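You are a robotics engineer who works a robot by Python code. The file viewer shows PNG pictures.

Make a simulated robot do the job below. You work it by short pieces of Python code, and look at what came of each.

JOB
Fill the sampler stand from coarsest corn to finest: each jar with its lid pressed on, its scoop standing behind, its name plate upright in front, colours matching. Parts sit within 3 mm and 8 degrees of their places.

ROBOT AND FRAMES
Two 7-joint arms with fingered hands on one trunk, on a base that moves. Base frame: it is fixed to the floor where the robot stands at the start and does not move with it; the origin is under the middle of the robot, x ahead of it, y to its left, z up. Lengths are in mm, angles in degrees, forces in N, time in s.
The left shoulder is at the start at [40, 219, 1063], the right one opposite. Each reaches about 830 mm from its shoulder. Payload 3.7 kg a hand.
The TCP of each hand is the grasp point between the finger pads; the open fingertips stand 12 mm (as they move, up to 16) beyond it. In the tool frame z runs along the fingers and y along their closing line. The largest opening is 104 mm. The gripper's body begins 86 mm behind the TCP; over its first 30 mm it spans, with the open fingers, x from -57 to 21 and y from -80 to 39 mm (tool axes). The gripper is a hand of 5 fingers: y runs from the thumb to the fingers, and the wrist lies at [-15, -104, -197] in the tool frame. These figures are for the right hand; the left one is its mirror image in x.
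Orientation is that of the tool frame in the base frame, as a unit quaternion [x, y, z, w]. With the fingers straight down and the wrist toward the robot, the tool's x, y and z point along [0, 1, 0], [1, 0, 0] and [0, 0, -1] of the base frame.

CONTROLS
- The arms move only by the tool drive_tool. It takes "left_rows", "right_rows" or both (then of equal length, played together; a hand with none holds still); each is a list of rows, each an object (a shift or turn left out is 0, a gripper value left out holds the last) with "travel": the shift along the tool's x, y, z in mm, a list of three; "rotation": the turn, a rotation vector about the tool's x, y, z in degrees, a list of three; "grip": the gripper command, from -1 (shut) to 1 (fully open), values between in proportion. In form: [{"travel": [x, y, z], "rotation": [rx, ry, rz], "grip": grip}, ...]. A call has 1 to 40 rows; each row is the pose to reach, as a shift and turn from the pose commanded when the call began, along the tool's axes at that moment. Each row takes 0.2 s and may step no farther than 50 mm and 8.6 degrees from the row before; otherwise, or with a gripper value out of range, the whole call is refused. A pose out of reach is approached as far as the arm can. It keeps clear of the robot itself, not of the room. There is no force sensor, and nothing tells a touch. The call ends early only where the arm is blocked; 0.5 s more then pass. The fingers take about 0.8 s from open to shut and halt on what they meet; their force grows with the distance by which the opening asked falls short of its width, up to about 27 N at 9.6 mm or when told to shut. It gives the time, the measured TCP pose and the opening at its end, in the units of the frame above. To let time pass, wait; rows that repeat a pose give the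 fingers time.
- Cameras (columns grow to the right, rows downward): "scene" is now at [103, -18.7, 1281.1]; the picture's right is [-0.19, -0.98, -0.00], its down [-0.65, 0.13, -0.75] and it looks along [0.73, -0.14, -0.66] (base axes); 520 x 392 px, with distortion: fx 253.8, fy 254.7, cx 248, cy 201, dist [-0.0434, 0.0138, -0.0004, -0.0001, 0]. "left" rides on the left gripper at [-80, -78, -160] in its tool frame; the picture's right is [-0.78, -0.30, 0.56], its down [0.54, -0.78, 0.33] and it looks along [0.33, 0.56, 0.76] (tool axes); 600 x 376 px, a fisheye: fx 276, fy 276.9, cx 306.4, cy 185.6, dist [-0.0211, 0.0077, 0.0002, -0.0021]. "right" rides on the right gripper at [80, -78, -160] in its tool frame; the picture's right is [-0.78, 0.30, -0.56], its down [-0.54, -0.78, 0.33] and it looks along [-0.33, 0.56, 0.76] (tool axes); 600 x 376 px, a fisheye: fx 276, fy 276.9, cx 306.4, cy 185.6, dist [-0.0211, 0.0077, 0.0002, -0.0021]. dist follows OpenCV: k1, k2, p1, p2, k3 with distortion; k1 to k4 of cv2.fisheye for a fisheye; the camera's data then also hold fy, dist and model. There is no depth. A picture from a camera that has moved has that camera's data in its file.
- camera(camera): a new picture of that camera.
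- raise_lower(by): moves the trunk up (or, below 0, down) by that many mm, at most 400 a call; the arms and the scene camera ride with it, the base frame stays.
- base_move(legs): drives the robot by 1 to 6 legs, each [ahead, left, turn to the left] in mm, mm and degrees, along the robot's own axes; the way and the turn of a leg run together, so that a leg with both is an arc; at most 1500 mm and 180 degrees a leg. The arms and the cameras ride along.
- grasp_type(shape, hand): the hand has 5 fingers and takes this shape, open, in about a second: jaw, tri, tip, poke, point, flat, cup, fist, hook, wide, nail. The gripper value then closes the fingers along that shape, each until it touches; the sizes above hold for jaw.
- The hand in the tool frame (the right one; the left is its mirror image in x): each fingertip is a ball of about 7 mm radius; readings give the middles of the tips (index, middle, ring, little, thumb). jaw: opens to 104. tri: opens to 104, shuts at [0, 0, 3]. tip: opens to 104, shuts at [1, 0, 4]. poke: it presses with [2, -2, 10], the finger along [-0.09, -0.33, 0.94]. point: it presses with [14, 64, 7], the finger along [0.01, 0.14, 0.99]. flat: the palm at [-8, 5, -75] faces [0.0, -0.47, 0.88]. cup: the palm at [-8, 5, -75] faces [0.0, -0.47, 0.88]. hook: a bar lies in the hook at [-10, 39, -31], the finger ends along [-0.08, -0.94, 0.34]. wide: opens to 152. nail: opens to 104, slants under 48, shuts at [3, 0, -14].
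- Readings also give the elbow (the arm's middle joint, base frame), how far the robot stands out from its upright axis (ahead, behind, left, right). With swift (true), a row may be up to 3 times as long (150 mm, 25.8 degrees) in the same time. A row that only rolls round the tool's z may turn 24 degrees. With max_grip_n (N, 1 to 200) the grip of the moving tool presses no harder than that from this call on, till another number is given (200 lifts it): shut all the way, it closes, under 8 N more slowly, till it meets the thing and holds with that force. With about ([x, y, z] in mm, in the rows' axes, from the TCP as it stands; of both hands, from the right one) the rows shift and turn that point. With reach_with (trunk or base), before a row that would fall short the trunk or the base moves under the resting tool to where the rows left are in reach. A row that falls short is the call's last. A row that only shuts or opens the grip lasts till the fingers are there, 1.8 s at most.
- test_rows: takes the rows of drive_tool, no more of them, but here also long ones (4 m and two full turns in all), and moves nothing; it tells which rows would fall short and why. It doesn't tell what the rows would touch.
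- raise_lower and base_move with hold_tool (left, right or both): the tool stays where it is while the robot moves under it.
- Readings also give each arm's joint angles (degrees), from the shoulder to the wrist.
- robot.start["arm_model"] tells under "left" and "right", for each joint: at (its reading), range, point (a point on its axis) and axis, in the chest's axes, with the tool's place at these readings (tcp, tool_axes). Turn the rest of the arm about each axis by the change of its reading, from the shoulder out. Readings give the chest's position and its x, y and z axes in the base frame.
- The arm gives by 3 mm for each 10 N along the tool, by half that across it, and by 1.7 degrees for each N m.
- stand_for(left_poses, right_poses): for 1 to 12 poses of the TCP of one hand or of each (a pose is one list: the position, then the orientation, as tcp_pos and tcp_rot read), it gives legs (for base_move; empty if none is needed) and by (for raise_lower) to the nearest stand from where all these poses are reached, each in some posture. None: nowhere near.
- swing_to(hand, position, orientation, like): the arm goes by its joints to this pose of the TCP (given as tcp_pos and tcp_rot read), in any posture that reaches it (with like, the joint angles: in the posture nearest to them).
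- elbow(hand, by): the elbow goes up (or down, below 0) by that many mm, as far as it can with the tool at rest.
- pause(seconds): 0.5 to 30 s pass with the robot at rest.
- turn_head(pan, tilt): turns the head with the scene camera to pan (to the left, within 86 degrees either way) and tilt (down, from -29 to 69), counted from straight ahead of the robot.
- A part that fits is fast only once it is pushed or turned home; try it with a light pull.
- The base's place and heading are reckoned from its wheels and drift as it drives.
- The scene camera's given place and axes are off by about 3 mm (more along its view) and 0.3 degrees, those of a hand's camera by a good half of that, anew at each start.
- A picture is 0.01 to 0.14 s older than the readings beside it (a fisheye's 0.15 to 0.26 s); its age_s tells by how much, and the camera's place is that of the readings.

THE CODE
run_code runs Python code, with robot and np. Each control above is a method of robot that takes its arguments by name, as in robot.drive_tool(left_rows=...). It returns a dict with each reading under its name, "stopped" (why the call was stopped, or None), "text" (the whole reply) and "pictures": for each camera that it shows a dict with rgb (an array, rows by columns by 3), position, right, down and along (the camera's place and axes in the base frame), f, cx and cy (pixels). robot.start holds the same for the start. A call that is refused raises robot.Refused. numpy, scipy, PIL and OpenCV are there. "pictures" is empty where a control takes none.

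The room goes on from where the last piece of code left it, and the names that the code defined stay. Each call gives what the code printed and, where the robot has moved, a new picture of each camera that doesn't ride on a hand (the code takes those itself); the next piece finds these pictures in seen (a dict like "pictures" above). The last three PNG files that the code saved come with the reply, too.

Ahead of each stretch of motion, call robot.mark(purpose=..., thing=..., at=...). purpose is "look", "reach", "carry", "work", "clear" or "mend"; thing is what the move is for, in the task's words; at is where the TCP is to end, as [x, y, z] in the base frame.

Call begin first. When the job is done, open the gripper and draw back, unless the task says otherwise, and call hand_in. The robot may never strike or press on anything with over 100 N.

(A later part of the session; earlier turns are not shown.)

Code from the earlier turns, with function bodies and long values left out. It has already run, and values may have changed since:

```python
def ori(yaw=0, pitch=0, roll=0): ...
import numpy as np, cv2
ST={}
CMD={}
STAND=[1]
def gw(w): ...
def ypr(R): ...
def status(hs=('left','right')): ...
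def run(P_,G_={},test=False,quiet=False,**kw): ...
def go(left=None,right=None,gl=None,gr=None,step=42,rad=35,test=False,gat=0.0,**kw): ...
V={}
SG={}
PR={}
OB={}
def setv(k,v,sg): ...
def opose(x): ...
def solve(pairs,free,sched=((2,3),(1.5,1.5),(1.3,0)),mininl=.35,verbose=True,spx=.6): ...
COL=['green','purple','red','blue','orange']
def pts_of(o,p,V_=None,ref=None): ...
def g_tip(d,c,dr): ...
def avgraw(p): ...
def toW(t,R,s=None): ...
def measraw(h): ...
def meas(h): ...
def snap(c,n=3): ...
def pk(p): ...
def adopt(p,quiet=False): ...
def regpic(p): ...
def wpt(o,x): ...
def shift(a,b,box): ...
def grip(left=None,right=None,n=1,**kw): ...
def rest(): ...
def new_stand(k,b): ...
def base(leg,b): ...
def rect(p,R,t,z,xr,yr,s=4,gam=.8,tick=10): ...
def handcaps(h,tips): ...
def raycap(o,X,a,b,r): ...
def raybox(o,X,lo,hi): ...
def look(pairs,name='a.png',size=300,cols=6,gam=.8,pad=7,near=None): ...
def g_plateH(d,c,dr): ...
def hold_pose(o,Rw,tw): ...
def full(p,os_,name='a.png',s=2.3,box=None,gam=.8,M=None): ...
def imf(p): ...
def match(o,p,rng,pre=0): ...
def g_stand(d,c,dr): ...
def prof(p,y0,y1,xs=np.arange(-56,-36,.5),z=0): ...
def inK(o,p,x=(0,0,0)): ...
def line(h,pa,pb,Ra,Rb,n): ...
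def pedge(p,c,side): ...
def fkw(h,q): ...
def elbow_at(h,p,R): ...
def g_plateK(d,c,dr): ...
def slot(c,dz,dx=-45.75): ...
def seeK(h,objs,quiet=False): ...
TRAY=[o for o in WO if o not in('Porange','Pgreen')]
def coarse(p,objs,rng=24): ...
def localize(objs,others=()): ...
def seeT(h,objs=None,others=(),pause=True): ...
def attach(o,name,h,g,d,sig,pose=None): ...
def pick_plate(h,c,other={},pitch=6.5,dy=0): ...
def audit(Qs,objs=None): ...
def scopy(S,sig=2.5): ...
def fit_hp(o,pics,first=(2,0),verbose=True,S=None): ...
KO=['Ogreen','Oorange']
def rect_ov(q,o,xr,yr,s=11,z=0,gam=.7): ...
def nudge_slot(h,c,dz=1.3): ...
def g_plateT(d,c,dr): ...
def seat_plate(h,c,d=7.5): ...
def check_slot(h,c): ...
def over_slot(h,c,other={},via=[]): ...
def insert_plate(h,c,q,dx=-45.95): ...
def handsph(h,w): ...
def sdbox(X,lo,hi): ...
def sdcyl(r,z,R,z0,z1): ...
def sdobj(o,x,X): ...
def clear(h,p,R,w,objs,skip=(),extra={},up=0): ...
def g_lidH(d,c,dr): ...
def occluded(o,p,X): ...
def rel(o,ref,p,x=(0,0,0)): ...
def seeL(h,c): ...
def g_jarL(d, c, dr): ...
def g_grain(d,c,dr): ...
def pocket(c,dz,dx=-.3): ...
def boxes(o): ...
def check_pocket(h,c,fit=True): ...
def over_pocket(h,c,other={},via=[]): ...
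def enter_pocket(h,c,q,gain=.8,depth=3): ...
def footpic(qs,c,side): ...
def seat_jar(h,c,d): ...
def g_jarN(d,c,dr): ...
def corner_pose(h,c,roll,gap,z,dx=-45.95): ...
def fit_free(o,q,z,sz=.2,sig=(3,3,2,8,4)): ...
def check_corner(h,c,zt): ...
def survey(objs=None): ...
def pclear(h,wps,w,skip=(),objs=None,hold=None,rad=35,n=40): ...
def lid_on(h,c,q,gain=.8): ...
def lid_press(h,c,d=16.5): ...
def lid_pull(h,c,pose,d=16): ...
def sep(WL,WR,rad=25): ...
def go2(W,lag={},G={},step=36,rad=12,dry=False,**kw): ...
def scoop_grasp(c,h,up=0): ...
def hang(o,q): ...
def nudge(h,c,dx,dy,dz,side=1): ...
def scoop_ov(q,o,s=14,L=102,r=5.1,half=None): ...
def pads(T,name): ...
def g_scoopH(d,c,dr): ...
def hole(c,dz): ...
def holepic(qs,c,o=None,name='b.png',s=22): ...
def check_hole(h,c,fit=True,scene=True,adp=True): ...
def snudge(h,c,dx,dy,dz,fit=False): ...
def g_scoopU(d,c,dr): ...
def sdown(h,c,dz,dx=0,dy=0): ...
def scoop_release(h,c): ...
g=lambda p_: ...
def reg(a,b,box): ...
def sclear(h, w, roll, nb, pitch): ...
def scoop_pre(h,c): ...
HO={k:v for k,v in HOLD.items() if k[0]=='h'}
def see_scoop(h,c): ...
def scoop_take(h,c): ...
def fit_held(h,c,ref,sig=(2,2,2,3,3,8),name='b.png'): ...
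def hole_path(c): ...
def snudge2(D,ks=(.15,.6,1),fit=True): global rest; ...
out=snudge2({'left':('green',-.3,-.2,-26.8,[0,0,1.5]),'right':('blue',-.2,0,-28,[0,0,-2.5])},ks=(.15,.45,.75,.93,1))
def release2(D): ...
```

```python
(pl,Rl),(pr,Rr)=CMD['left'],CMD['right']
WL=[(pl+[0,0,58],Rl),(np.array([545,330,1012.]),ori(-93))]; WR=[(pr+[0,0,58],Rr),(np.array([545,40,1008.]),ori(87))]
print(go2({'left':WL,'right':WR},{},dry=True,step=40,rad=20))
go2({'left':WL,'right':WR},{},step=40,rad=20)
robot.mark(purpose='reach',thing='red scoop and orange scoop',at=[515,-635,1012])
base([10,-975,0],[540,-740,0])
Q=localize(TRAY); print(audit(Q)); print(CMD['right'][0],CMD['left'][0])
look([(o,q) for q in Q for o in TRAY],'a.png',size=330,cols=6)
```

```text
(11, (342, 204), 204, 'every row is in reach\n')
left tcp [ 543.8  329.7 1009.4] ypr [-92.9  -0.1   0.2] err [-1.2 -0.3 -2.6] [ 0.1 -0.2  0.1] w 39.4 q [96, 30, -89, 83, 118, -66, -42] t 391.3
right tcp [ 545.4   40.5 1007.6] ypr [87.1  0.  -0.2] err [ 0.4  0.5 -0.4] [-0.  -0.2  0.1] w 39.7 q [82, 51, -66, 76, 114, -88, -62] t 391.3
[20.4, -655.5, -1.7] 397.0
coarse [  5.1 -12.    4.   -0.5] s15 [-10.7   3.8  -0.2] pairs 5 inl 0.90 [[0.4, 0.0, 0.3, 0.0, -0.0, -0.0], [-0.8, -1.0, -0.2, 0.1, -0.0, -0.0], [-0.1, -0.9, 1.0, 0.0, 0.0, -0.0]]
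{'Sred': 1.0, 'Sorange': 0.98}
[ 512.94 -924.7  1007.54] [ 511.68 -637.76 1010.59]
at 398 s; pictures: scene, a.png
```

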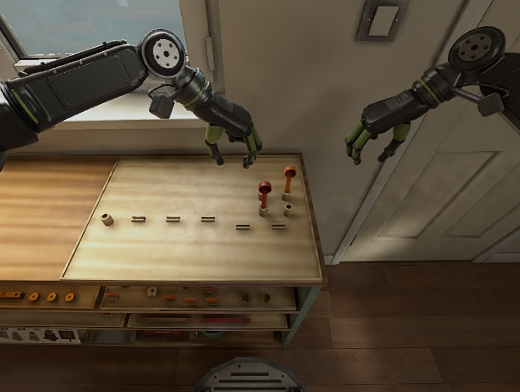

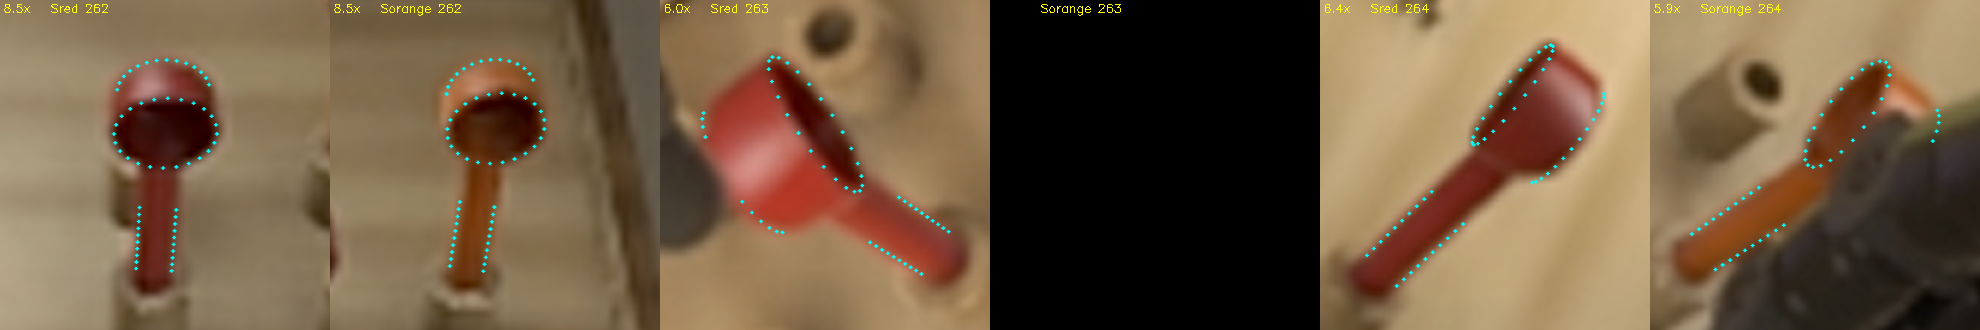

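```python
WL=scoop_pre('left','red'); pS,RS=scoop_grasp('red','left')
print(pclear('left',WL+[(pS,RS)],39,('Sred',),hold=HO,rad=20),elbow_at('left',pS,RS))
robot.mark(purpose='reach',thing='red scoop',at=pS.tolist())
go(left=WL,rad=20,step=32)
qL=see_scoop('left','red')
```

```text
(31.9, 'Sorange', np.float64(1.0)) (array([ 76.,  20., -73.,  82.,  94., -68., -33.]), np.float64(0.0), array([ 372., -358., 1087.]))
left tcp [ 509.6 -705.   960. ] ypr [-92.4  -0.2  -0.1] err [ 1.4  1.7 -0.8] [0.2 0.1 0. ] w 39.4 q [92, 20, -92, 79, 113, -58, -38] t 398.9
  pairs 2 inl 0.69 pic corr [ 0.3 -1.1  0.1  0.   0.  -0.1]
left true tcp [ 508.4 -706.4  960.7] ypr [-92.3  -0.2  -0.1] vs cmd [ 0.2  0.3 -0.1] [0.2 0.1 0.1]
Sred [ 509.1 -706.7  931.3    0.     0.    -2.4] [ 509.2 -706.4  931.3   -0.6   -0.3   -2.7] 0.76
at 399 s; pictures: scene, a.png
```

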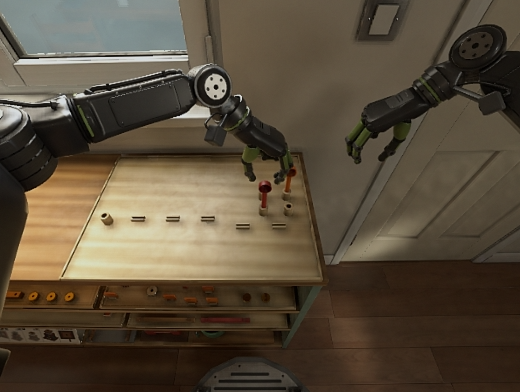

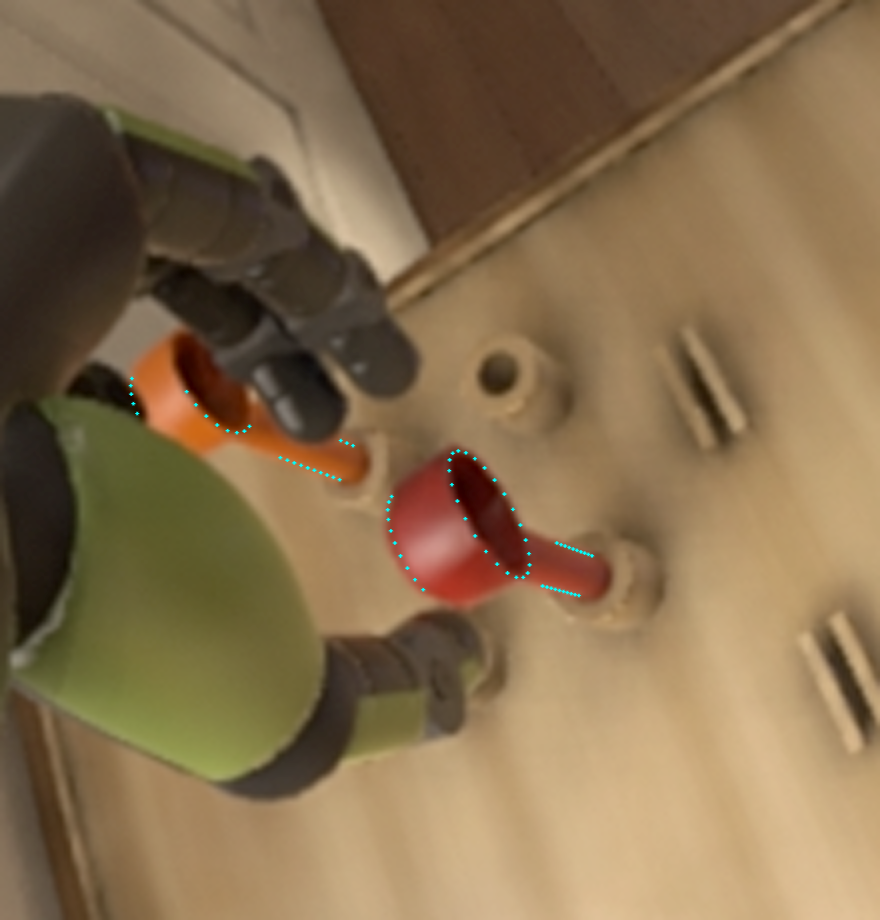

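```python
qL=scoop_take('left','red')
```

```text
left tcp [ 509.3 -705.2  932.1] ypr [-92.3   0.1  -0.1] err [ 1.   1.2 -1.7] [-0.1  0.1  0.1] w 39.4 q [89, 20, -92, 79, 112, -56, -39] t 400.5
left tcp [ 509.6 -704.9  932.2] ypr [-92.3   0.2  -0.1] err [ 1.3  1.5 -1.6] [-0.2  0.1  0.1] w 24.4 q [89, 20, -92, 79, 112, -56, -39] t 401.6
  tips left [[-9.4, 19.4, 4.4], [8.8, 18.0, 3.9], [-0.2, -21.1, 3.4]]
numpy/_core/fromnumeric.py:3860: RuntimeWarning: Mean of empty slice.
  return _methods._mean(a, axis=axis, dtype=dtype,
numpy/_core/_methods.py:144: RuntimeWarning: invalid value encountered in scalar divide
  ret = ret.dtype.type(ret / rcount)
  pairs 0 inl nan pic corr [0. 0. 0. 0. 0. 0.]
left true tcp [ 508.5 -705.2  933.4] ypr [-92.4   0.1  -0.1] vs cmd [ 0.2  1.2 -0.4] [-0.1  0.1  0. ]
[ 1.   1.4 -2.6  1.3 -0.8 92.2] 0.8103448275862069
at 402 s; pictures: scene, a.png
```

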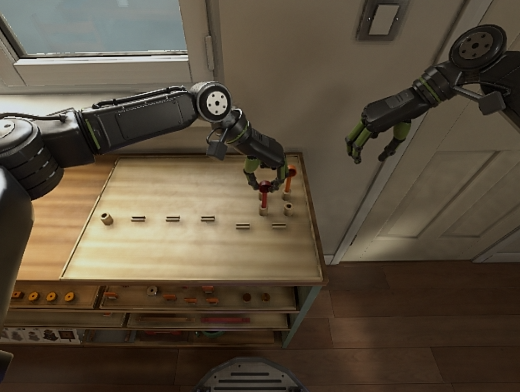

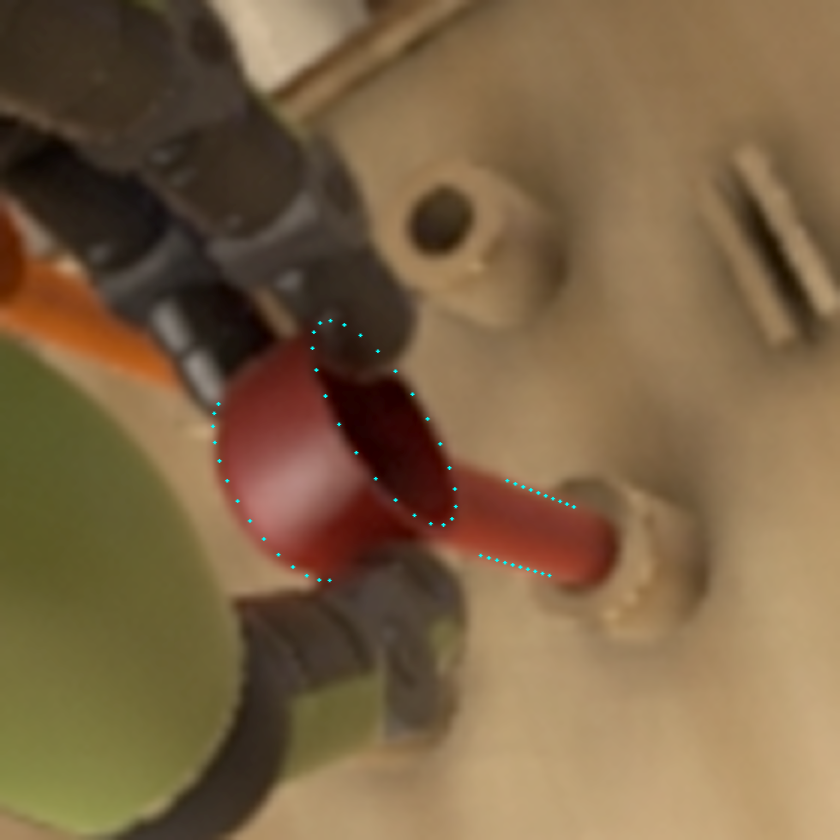

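```python
status(['left']); print(np.array(ST['left_fingertips'])[[0,1,4]].tolist())
OBh=OB['HSred']; q=snap('left'); q['objs']=list(TRAY)+['HSred']; qs=snap('scene'); qs['objs']=q['objs']; qs['sib']={'left':q,'right':snap('right')}
look([('HSred',q),('HSred',qs)],'a.png',size=600,cols=2,pad=14)
```

```text
left tcp [ 509.5 -704.9  932.1] ypr [-92.3   0.1  -0.1] err [ 0.9  0.3 -1.3] [ 0.  -0.   0.1] w 23.3 q [89, 20, -92, 79, 112, -56, -39] t 402.1
[[-9.1, 15.3, 2.4], [8.8, 18.0, 3.9], [-0.7, -19.0, 2.6]]
at 402 s; pictures: a.png
```

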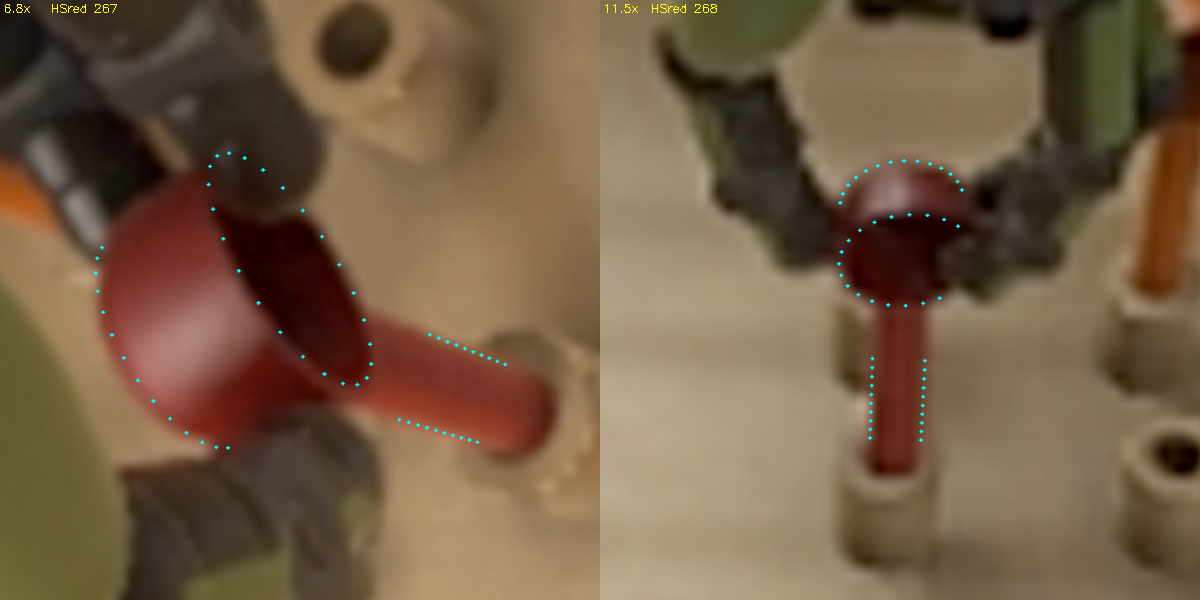

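```python
p,R=CMD['left']
WL=[(p+[0,0,45],R),(np.array([535,-490,1066.]),ori(-93))]
WR=scoop_pre('right','orange'); pS,RS=scoop_grasp('orange','right')
print(go2({'left':WL,'right':WR},{'right':4},dry=True,step=30,rad=12))
robot.mark(purpose='reach',thing='orange scoop',at=pS.tolist())
go2({'left':WL,'right':WR},{'right':4},step=30,rad=12)
qR=see_scoop('right','orange'); fit_held('left','red','T');
```

```text
(12, (379, 222), 220, 'every row is in reach\n')
left tcp [ 535.7 -489.4 1065.5] ypr [-93.3  -0.    0. ] err [ 0.7  0.6 -0.5] [-0.   0.  -0.3] w 22.7 q [98, 43, -83, 76, 124, -83, -56] t 405.6
right tcp [ 558.3 -773.5  960.7] ypr [87.7  0.1 -0.1] err [ 1.  -2.  -0.3] [ 0.1 -0.1  0.1] w 39.7 q [79, 31, -70, 70, 106, -78, -54] t 405.6
  pairs 1 inl 0.77 pic corr [ 0.  -1.1  0.4  0.1 -0.   0. ]
right true tcp [ 557.5 -773.5  960.6] ypr [87.7  0.2 -0.1] vs cmd [ 0.2 -1.9 -0.5] [ 0.2 -0.1  0.1]
Sorange [ 558.2 -771.6  931.5    0.     0.    -2.4] [ 558.2 -771.6  931.6   -0.6    0.3   -3.6] 0.75
HSred [ 1.   1.4 -2.6  1.3 -0.8 92.2] -> [ 1.3  1.7 -3.4  0.3 -1.1 89.5] [0.88, 0.94] [[-9.1, 15.3, 2.4], [8.8, 18.0, 3.9], [-0.4, -19.1, 2.2]]
at 406 s; pictures: scene, a.png, b.png
```

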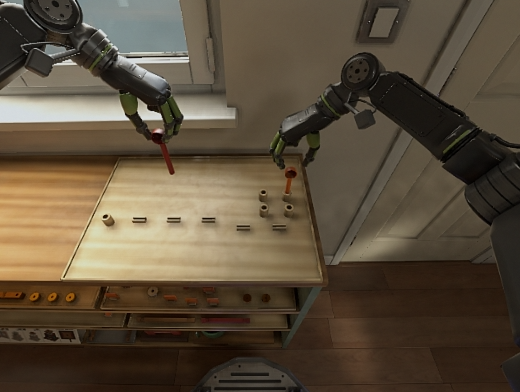

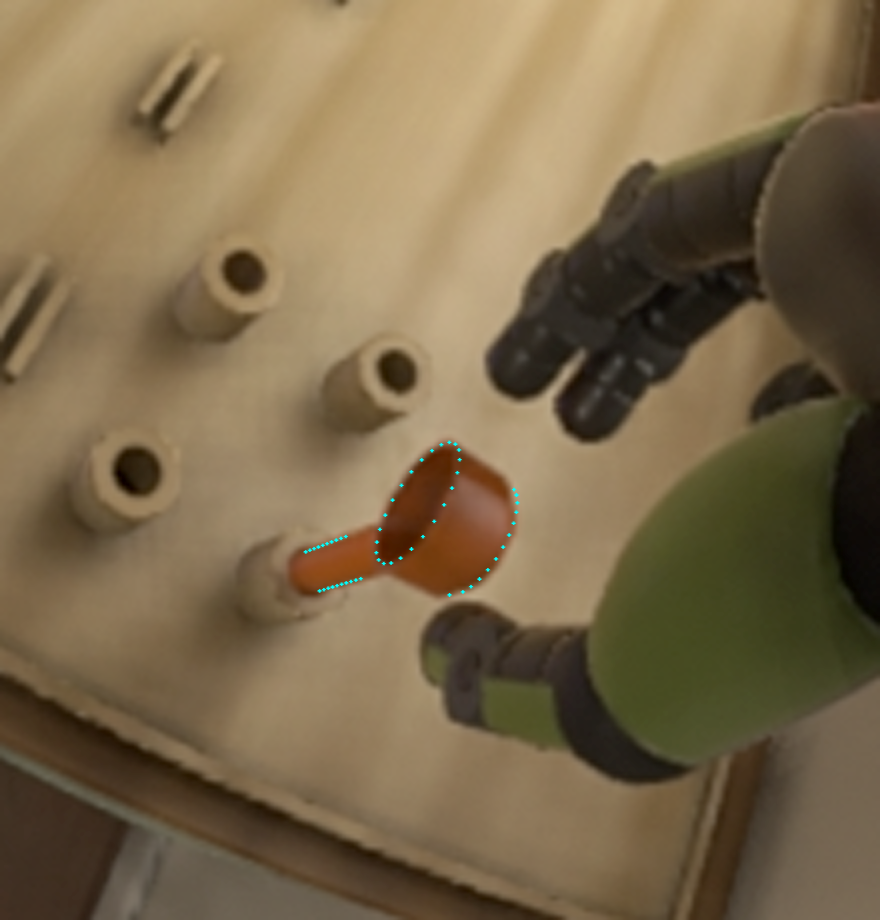

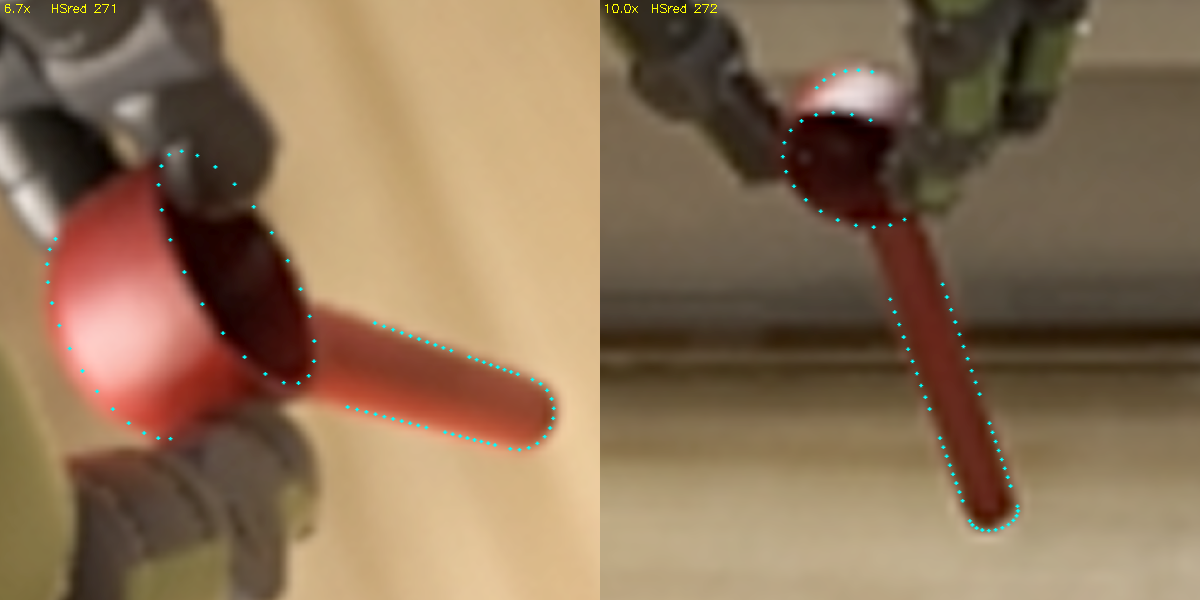

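```python
def scoop_grasp(c,h,up=0):
    Rs,ts=opose(V['S'+c]); R=Rs@ori(-90 if h=='left' else 90); return ts+Rs@[-.2,0,2.2+up],R
V['Sorange'][3:]=[0,0,-2.4]
run({'right':[scoop_grasp('orange','right',u) for u in (15,4,0)]})
grip(right=-1,max_grip_n=10); rest()
CMD['right']=(CMD['right'][0],CMD['right'][1]); o='HSorange'; attach('Sorange',o,'right',g_scoopU,'d_scoopH',[1.5,1.5,1.5,2,2,3])
q=snap('right'); q['objs']=[o]; solve([(o,q)],[o],sched=((2.5,0),(2,0),(1.3,0)),mininl=0,verbose=0); print(V[o].round(1),solve.M[0]['inl'],np.array(ST['right_fingertips'])[[0,1,4]].tolist())
full(q,[o],'a.png',box=(212,160,352,300),s=6);
```

```text
right tcp [ 557.6 -771.4  934. ] ypr [87.7 -0.5  0.1] err [-0.4  0.1  0.2] [-0.5  0.1  0.1] w 39.7 q [76, 30, -70, 70, 104, -76, -55] t 407.1
right tcp [ 557.8 -771.7  934.2] ypr [87.7 -0.5  0.1] err [-0.2 -0.2  0.4] [-0.5  0.1  0.1] w 26.9 q [76, 30, -70, 70, 104, -76, -55] t 408.2
  tips right [[9.3, 19.7, 2.9], [-9.3, 19.5, 3.8], [0.0, -21.3, 2.5]]
[  0.    0.2  -2.1  -0.7   0.3 -90.5] 0.7413793103448276 [[7.4, 20.1, 3.4], [-9.1, 18.9, 4.3], [-0.3, -20.8, 2.4]]
at 409 s; pictures: scene, a.png
```

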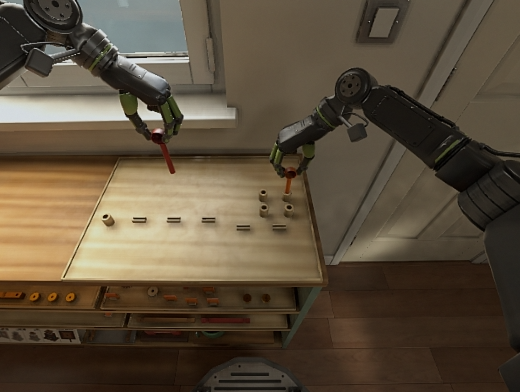

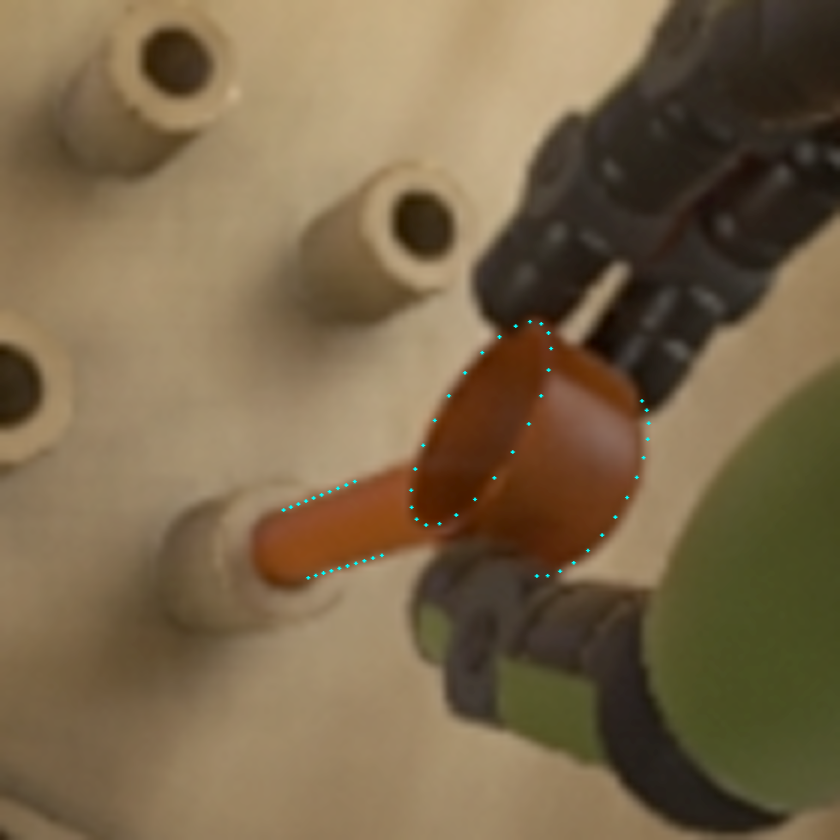

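```python
p,R=CMD['right']
robot.mark(purpose='carry',thing='red scoop and orange scoop',at=[575,200,1062])
go(right=[(p+[0,0,45],R),(np.array([548,-700,1062.]),ori(87))],rad=14,step=32)
q=snap('right'); q['objs']=['HSorange']; OB['HSorange']=(g_scoopH,'d_scoopH'); PR['HSorange']=V['HSorange'].copy()
solve([('HSorange',q)],['HSorange'],sched=((3,0),(2,0),(1.3,0)),mininl=0,verbose=0); print(V['HSorange'].round(1),solve.M[0]['inl'])
assert solve.M[0]['inl']>.5
base([-4,915,0],[560,420,0])
Q=localize(['K'],KO+['HSred','HSorange']); print(CMD['left'][0],CMD['right'][0])
fit_held('left','red','K',sig=(1,1,1,2,2,4),name='a.png'); fit_held('right','orange','K',sig=(1,1,1,2,2,4),name='b.png')
full(Q[0],['K']+KO,'c.png',s=2.3);
```

```text
right tcp [ 547.3 -697.3 1062.7] ypr [87.3 -0.6 -0.1] err [-0.7  2.7  0.7] [-0.6 -0.1  0.3] w 23.5 q [91, 22, -70, 69, 108, -82, -41] t 410.4
[ -0.7   0.2  -2.4  -0.4  -0.6 -89.4] 0.8705882352941177
[55.6, 246.5, -2.2] 415.8
coarse [ 3.5 16.  -2.  -0.5] s16 [18.3  1.4 -0.5] pairs 1 inl 0.68 [[-0.0, 0.1, 0.2, -0.0, 0.0, -0.0], [0.0, 0.0, 0.0, 0.0, 0.0, 0.0], [0.0, 0.0, 0.0, 0.0, 0.0, 0.0]]
[ 596.87  411.6  1065.17] [ 607.81  203.42 1061.98]
HSred [ 1.3  1.7 -3.4  0.3 -1.1 89.5] -> [ 1.2  1.7 -3.4  1.9 -2.2 90.8] [0.84, 0.81] [[-9.1, 15.3, 2.4], [8.8, 18.0, 3.9], [-0.2, -20.2, 2.9]]
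HSorange [ -0.7   0.2  -2.4  -0.4  -0.6 -89.4] -> [ -0.4   0.5  -3.1   0.1   0.1 -88.2] [0.83, 0.72] [[9.2, 19.9, 4.4], [-9.1, 18.9, 4.3], [0.0, -18.6, 2.8]]
at 416 s; pictures: scene, a.png, b.png, c.png
```

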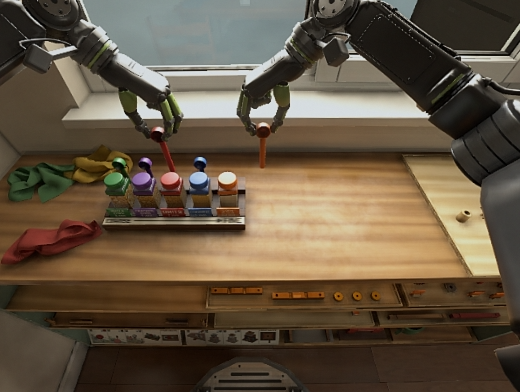

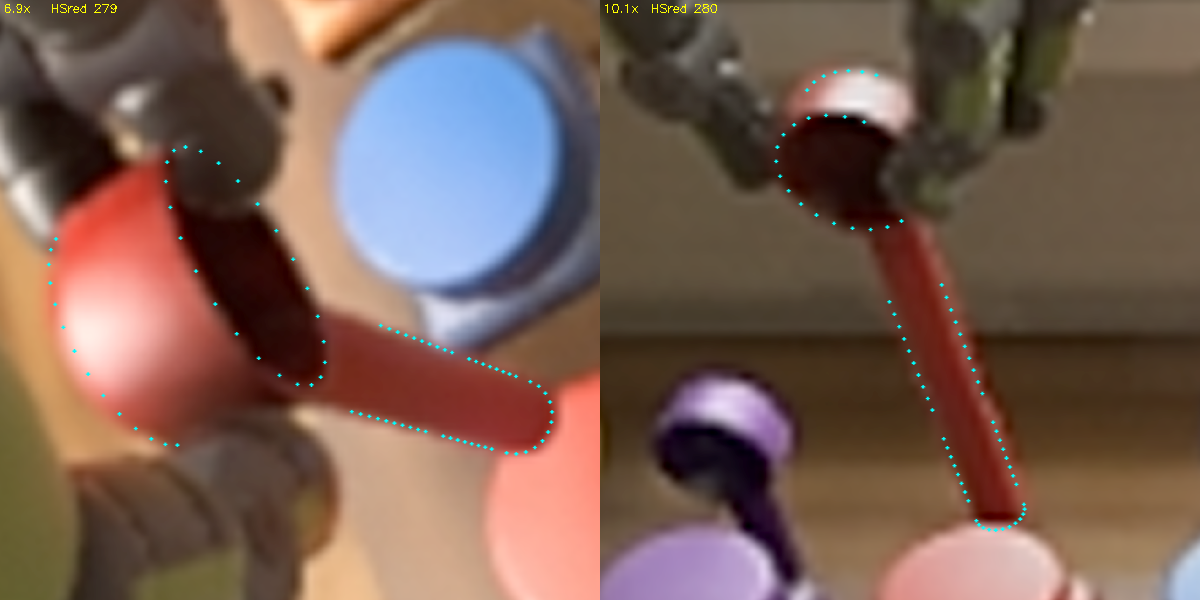

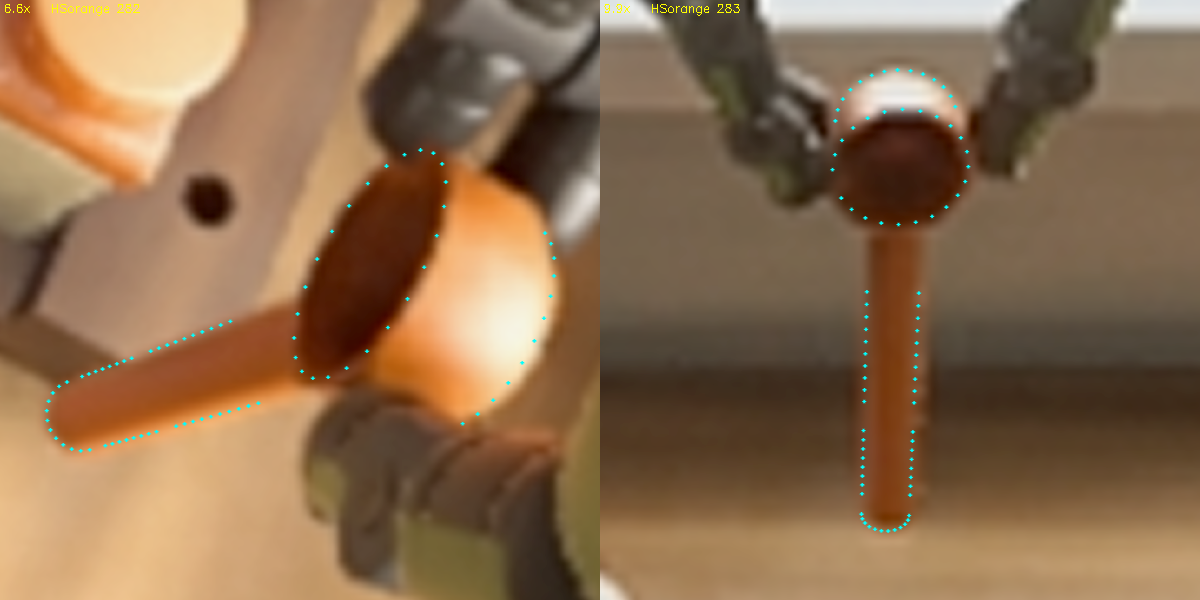

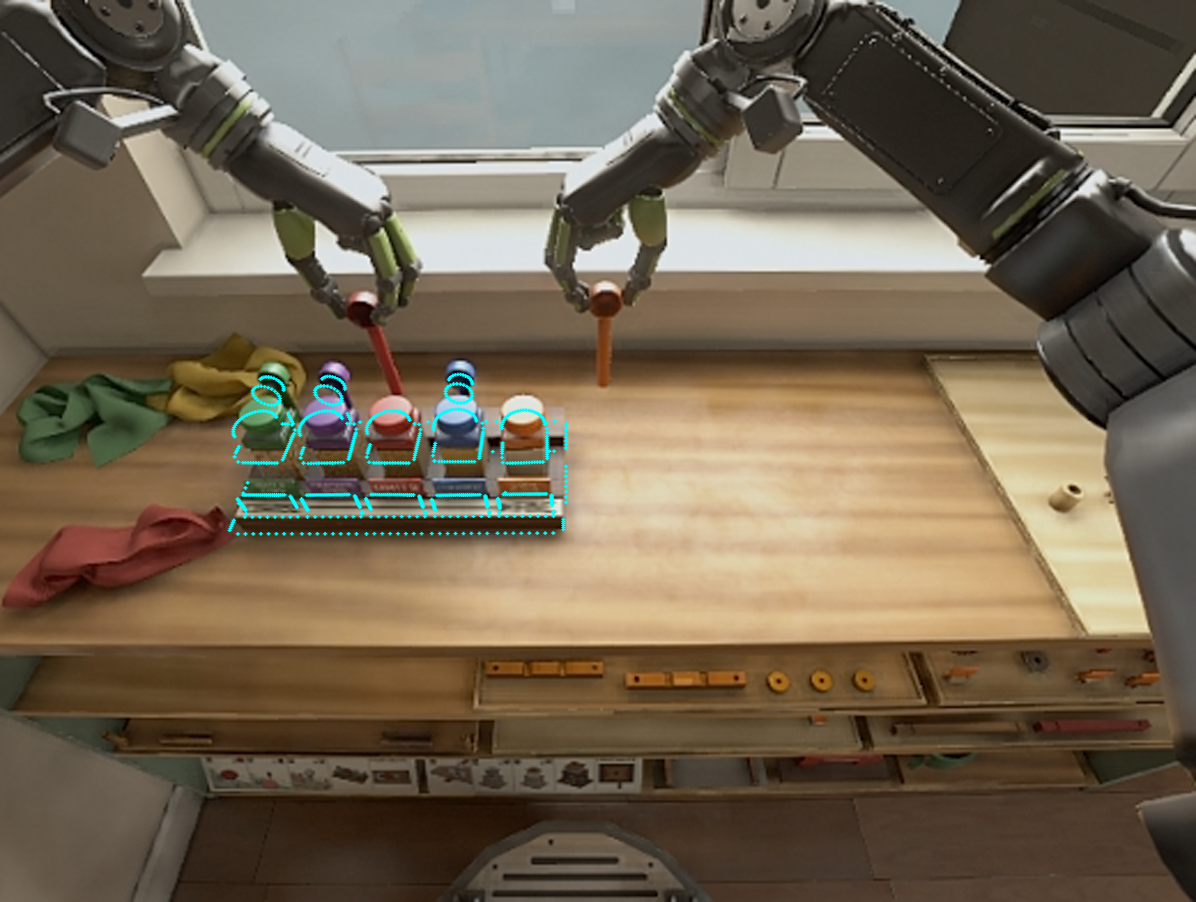

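```python
k='s%d'%STAND[0]; print(V[k],PR[k],SG[k])
best=[]
for x0 in (-14,-10,-6,-2,2):
    V[k][:]=[x0,2,-.3]; 
    for q in Q: V[pk(q)][:]=0
    PR[k]=V[k].copy()
    M=solve([(o,q) for o in ['K']+[o for o in KO if o[0] in 'NU'] for q in Q],[k]+[pk(q) for q in Q],sched=((3,3),(2,1),(1.5,1),(1.3,0)),verbose=0,mininl=.4)
    best.append((sum(m['inl']*m['vis'].sum() for m in M),V[k].copy(),[V[pk(q)].copy() for q in Q])); print(x0,V[k].round(1),len(M),round(best[-1][0]))
b=max(best,key=lambda t:t[0]); V[k][:]=b[1]
for q,v in zip(Q,b[2]): V[pk(q)][:]=v
PR[k]=V[k].copy()
M=solve([('K',q) for q in Q],[k]+[pk(q) for q in Q],sched=((1.5,0),(1.3,0)),verbose=0,mininl=.3); print(V[k].round(1),[round(m['inl'],2) for m in M],[V[pk(q)].round(1).tolist() for q in Q])
for h in CMD: CMD[h]=meas(h)
adopt(Q[1]); adopt(Q[2])
full(Q[0],['K']+KO,'a.png',box=(85,135,285,245),s=6); full(Q[1],['K']+KO,'b.png',s=2);
```

```text
[18.28  1.36 -0.46] [0. 0. 0.] [25.  25.   1.5]
-14 [-7.9 -0.5 -0.6] 17 796
-10 [-4.  -0.7 -0.4] 25 1348
-6 [-4.  -0.7 -0.4] 25 1348
-2 [-4.  -0.7 -0.4] 25 1348
2 [-4.  -0.7 -0.4] 25 1348
[-4.2 -0.5 -0.4] [0.96, 0.8, 0.83] [[-0.3, -0.2, 0.0, -0.0, -0.0, 0.1], [-0.3, -0.3, -0.5, 0.0, -0.0, -0.1], [0.4, -0.2, -0.9, -0.0, -0.0, 0.0]]
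left true tcp [ 574.3  409.6 1065.9] ypr [-93.7   0.   -0. ] vs cmd [-0.3 -0.1  1.6] [-0.1  0.   0.1]
right true tcp [ 585.2  201.3 1062.8] ypr [86.7 -0.5 -0.1] vs cmd [-0.2 -0.8  0.4] [-0.  0.  0.]
at 416 s; pictures: a.png, b.png
```

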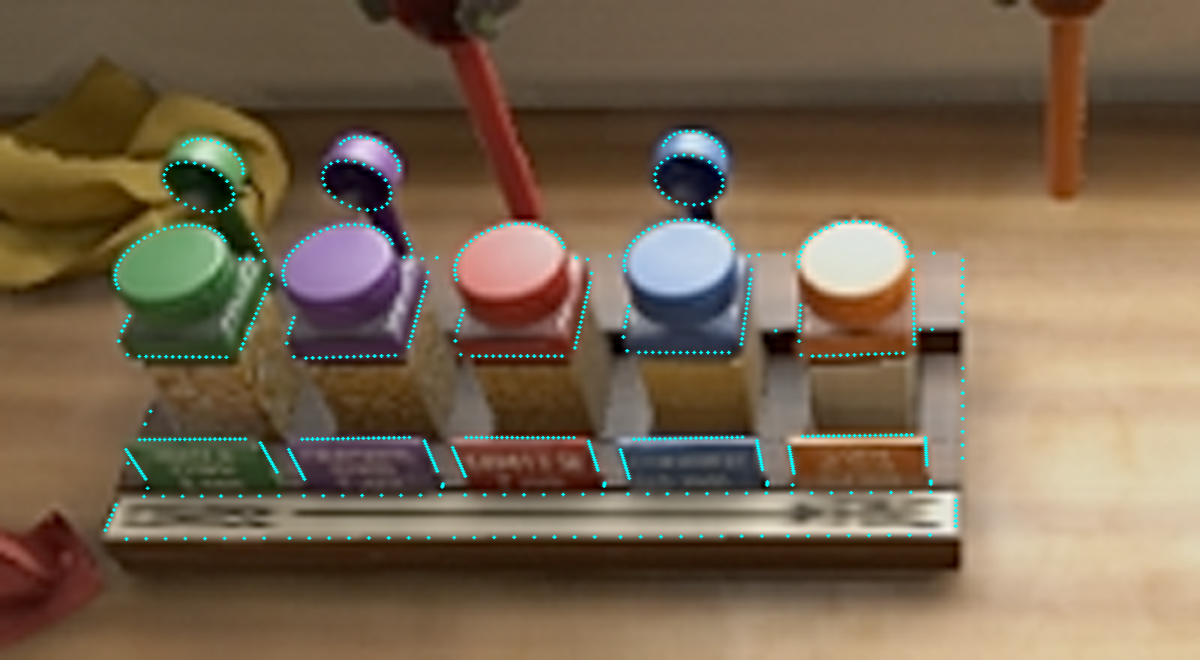

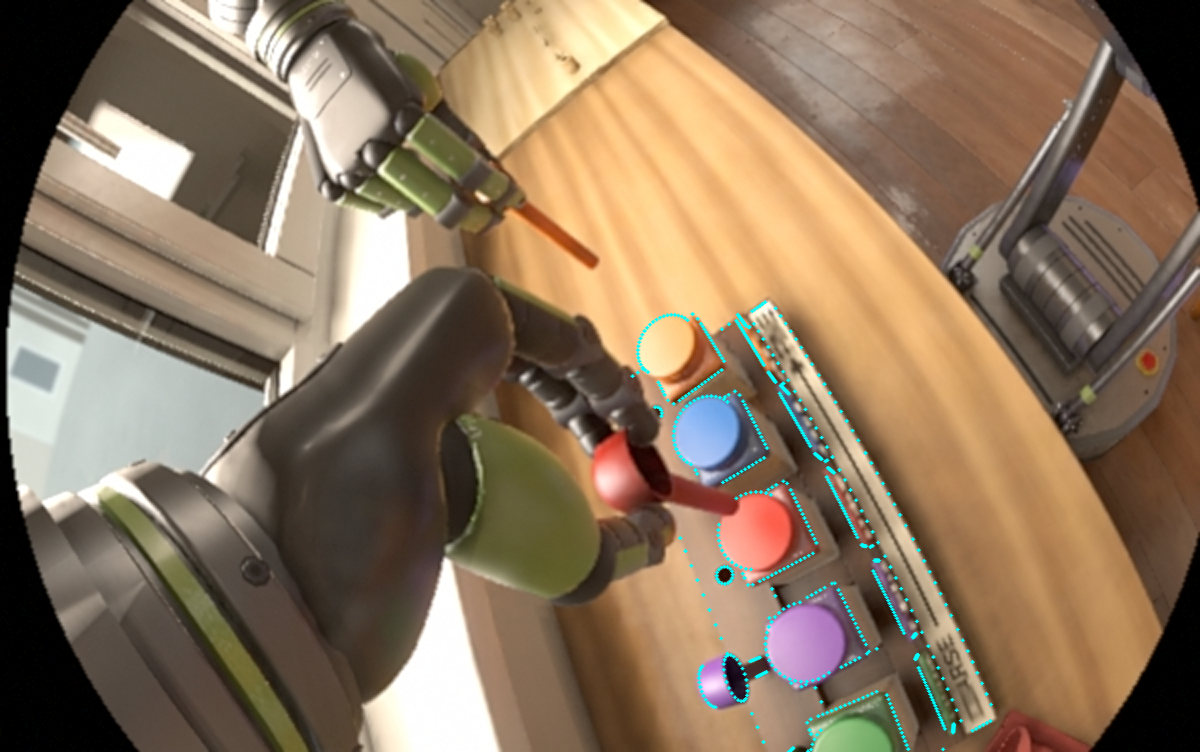

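```python
fit_held('left','red','K',sig=(1,1,1,2,2,4),name='c.png'); fit_held('right','orange','K',sig=(1,1,1,2,2,4),name='c.png')
pg,Rg,WL=hole_path('red'); print(ypr(Rg),elbow_at('left',pg,Rg))
r=go2({'left':WL+[(pg-[0,0,39],Rg)]},dry=True,step=28); print(r); assert r[3].startswith('every')
robot.mark(purpose='carry',thing='red scoop',at=pg.tolist())
go(left=WL,step=24,rad=12)
qL=check_hole('left','red'); full(qL,['HSred']+[o for o in KO if o[0]=='U'],'a.png',box=(230,120,470,340),s=4);
```

```text
HSred [ 1.2  1.7 -3.4  1.9 -2.2 90.8] -> [ 1.   1.4 -2.7  1.9 -2.2 91. ] [0.84, 0.75] [[-9.1, 15.3, 2.4], [8.8, 18.0, 3.9], [-0.2, -20.2, 2.9]]
HSorange [ -0.4   0.5  -3.1   0.1   0.1 -88.2] -> [  0.1   0.4  -3.2   0.1   0.4 -88. ] [0.84, 0.86] [[9.2, 19.9, 4.4], [-9.1, 18.9, 4.3], [0.0, -18.6, 2.8]]
[-93.42  -2.15  -1.84] (array([ 85.,  34., -73.,  58., 112., -87., -66.]), np.float64(0.0), array([ 385.,  619., 1135.]))
(8, (364, 210), 210, 'every row is in reach\n')
left tcp [628.  418.2 979.6] ypr [-93.7  -2.4  -1.7] err [ 0.1  0.4 -0.2] [ 0.2 -0.2 -0.3] w 22.9 q [91, 34, -86, 57, 121, -83, -69] t 418.0
  K inl 0.75 pic corr [-0.4 -0.6  0.2  0.   0.1 -0.1]
left true tcp [628.4 418.1 979.4] ypr [-93.6  -2.3  -1.8] vs cmd [ 0.4  0.3 -0.4] [ 0.2 -0.1 -0.2]
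[0.8, 0.84] [ 0.8  1.4 -2.7  1.9 -1.5 91.2] tip err [0.4 2.  5.6] [ 0.9 -0.  -0. ]
at 419 s; pictures: scene, c.png, b.png, a.png
```

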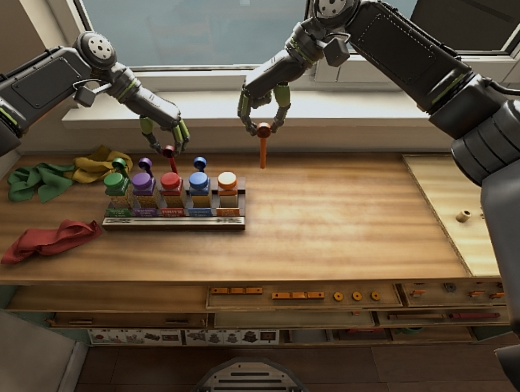

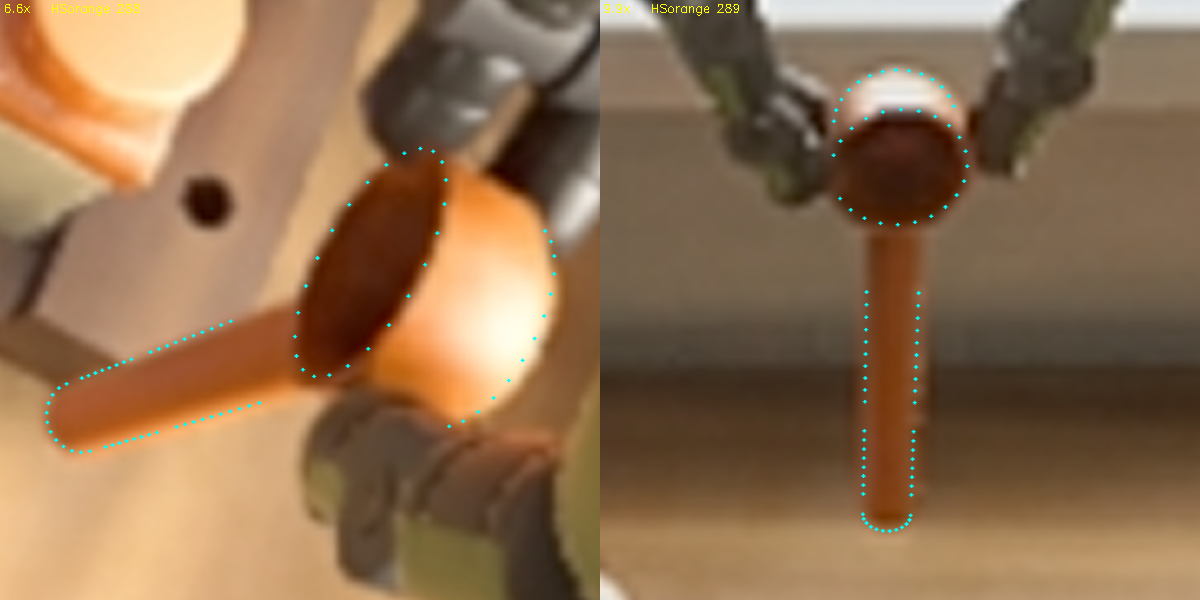

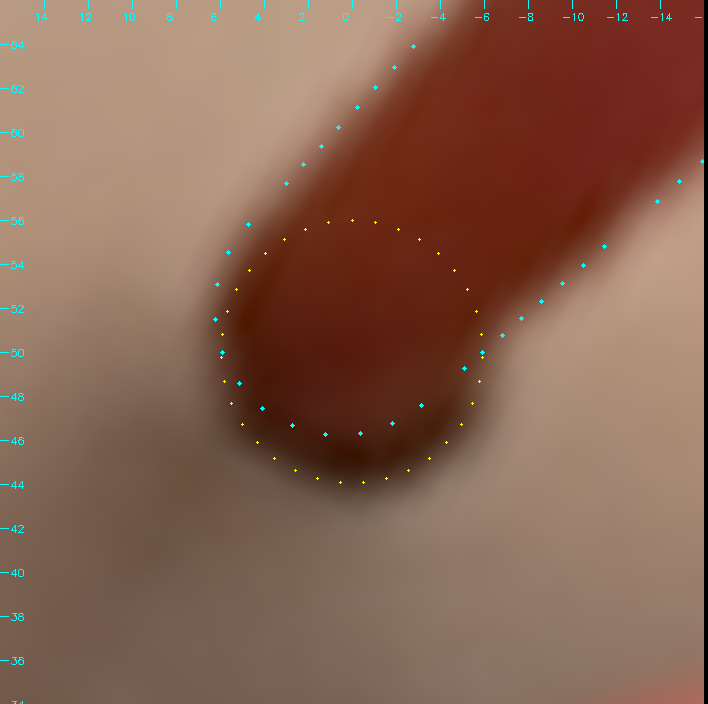

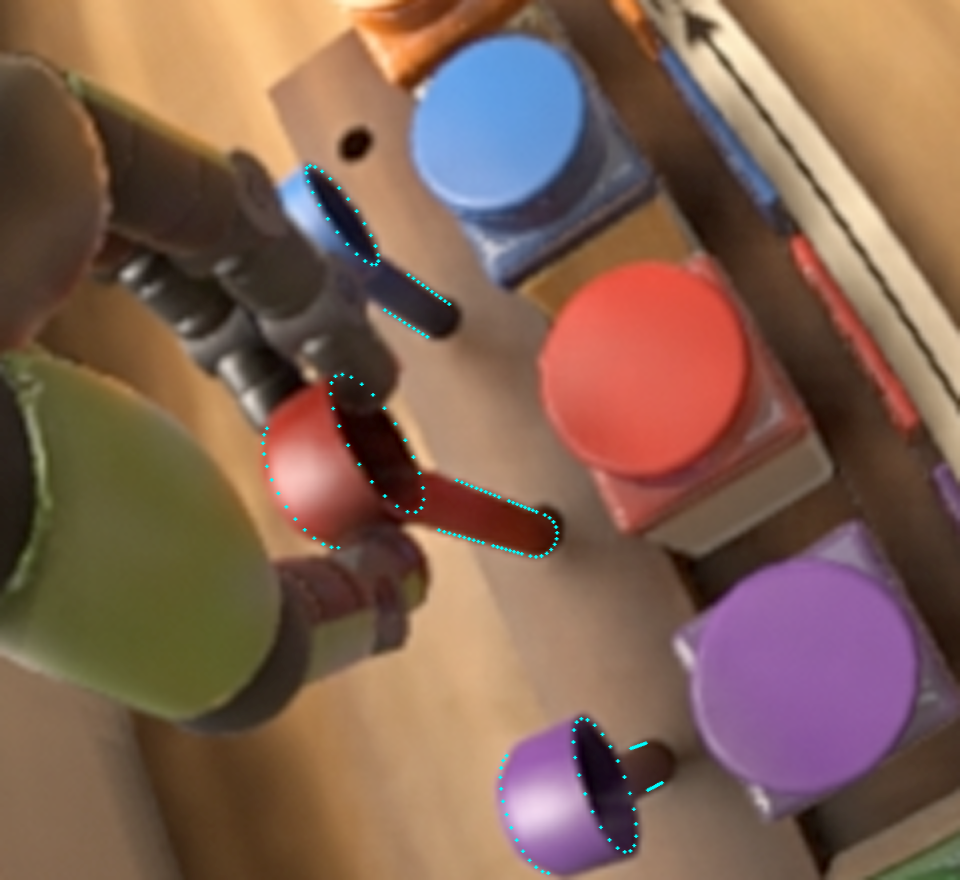

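```python
OB['HSred']=(g_scoopU,'d_scoopH'); out=snudge2({'left':('red',-.4,-.3,-3.7,[-.8,0,0])},fit=False); OB['HSred']=(g_scoopH,'d_scoopH'); holepic([out['left']],'red','HSred','a.png')
```

```text
K inl 0.78 pic corr [-0.5 -0.1 -0.3 -0.   0.1 -0.1]
follow [-0.8 -0.4  0.2]
[ 0.8  1.4 -2.7  1.9 -1.5 91.2] tip err [-1.1 -0.3  2.2] [ 0.   0.1 -0. ]
at 420 s; pictures: scene, b.png, a.png
```

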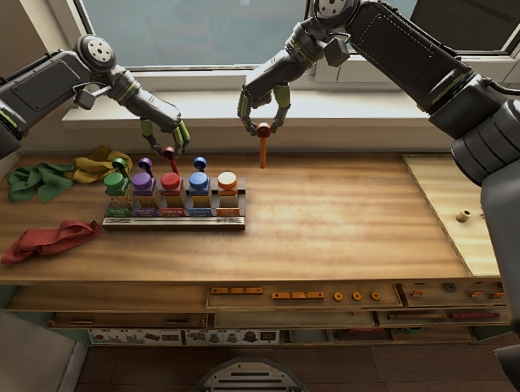

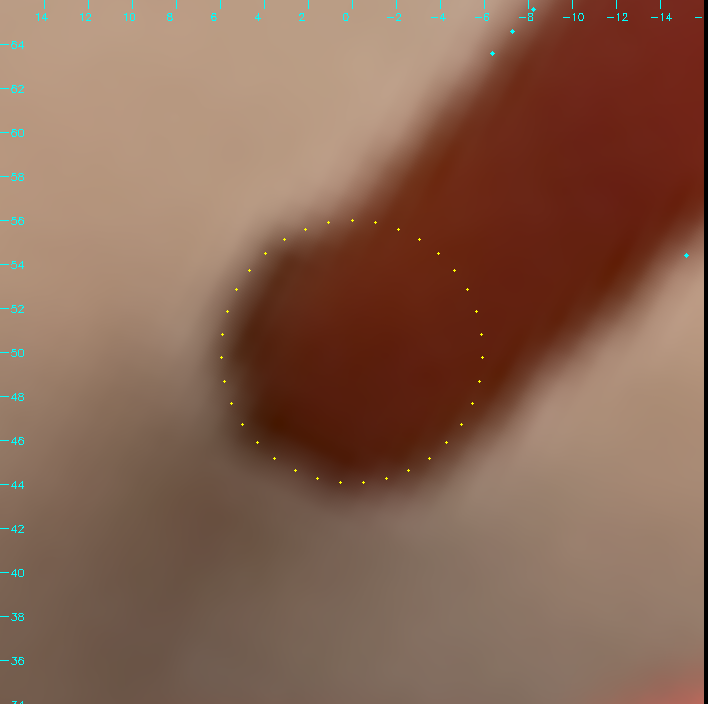

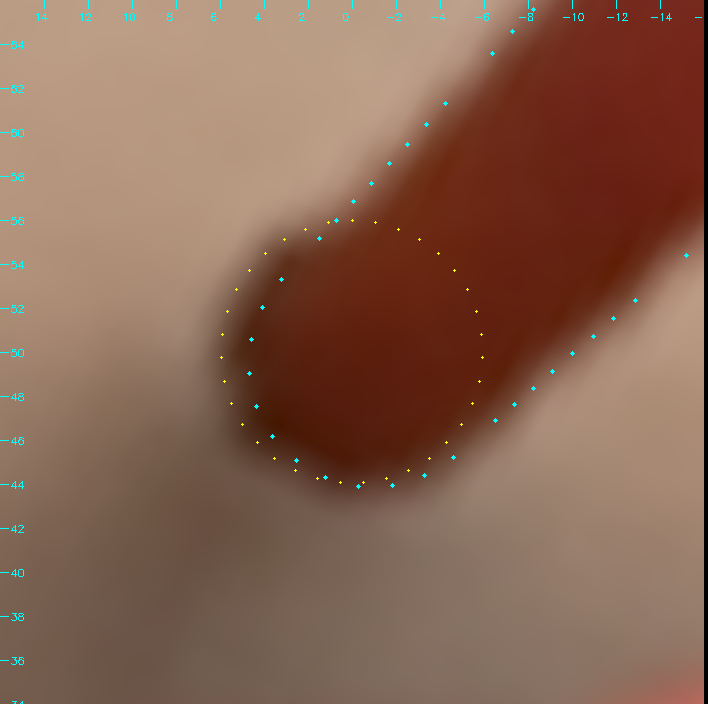

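```python
OB['HSred']=(g_scoopU,'d_scoopH'); out=snudge2({'left':('red',.8,.3,-6.3,[0,0,0])},ks=(0,.25,.65,1)); full(out['left'],['HSred'],'b.png',box=(260,160,400,300),s=5);
```

```text
K inl 0.75 pic corr [ 0.3 -0.7  0.4  0.   0.1 -0.2]
follow [-0.5  0.   0.1]
[0.79, 1.0] [ 0.9  1.3 -2.5  2.5 -1.7 91.3] tip err [ 0.9 -0.2 -4.1] [-0.3 -0.4  0.1]
at 422 s; pictures: scene, a.png, b.png
```

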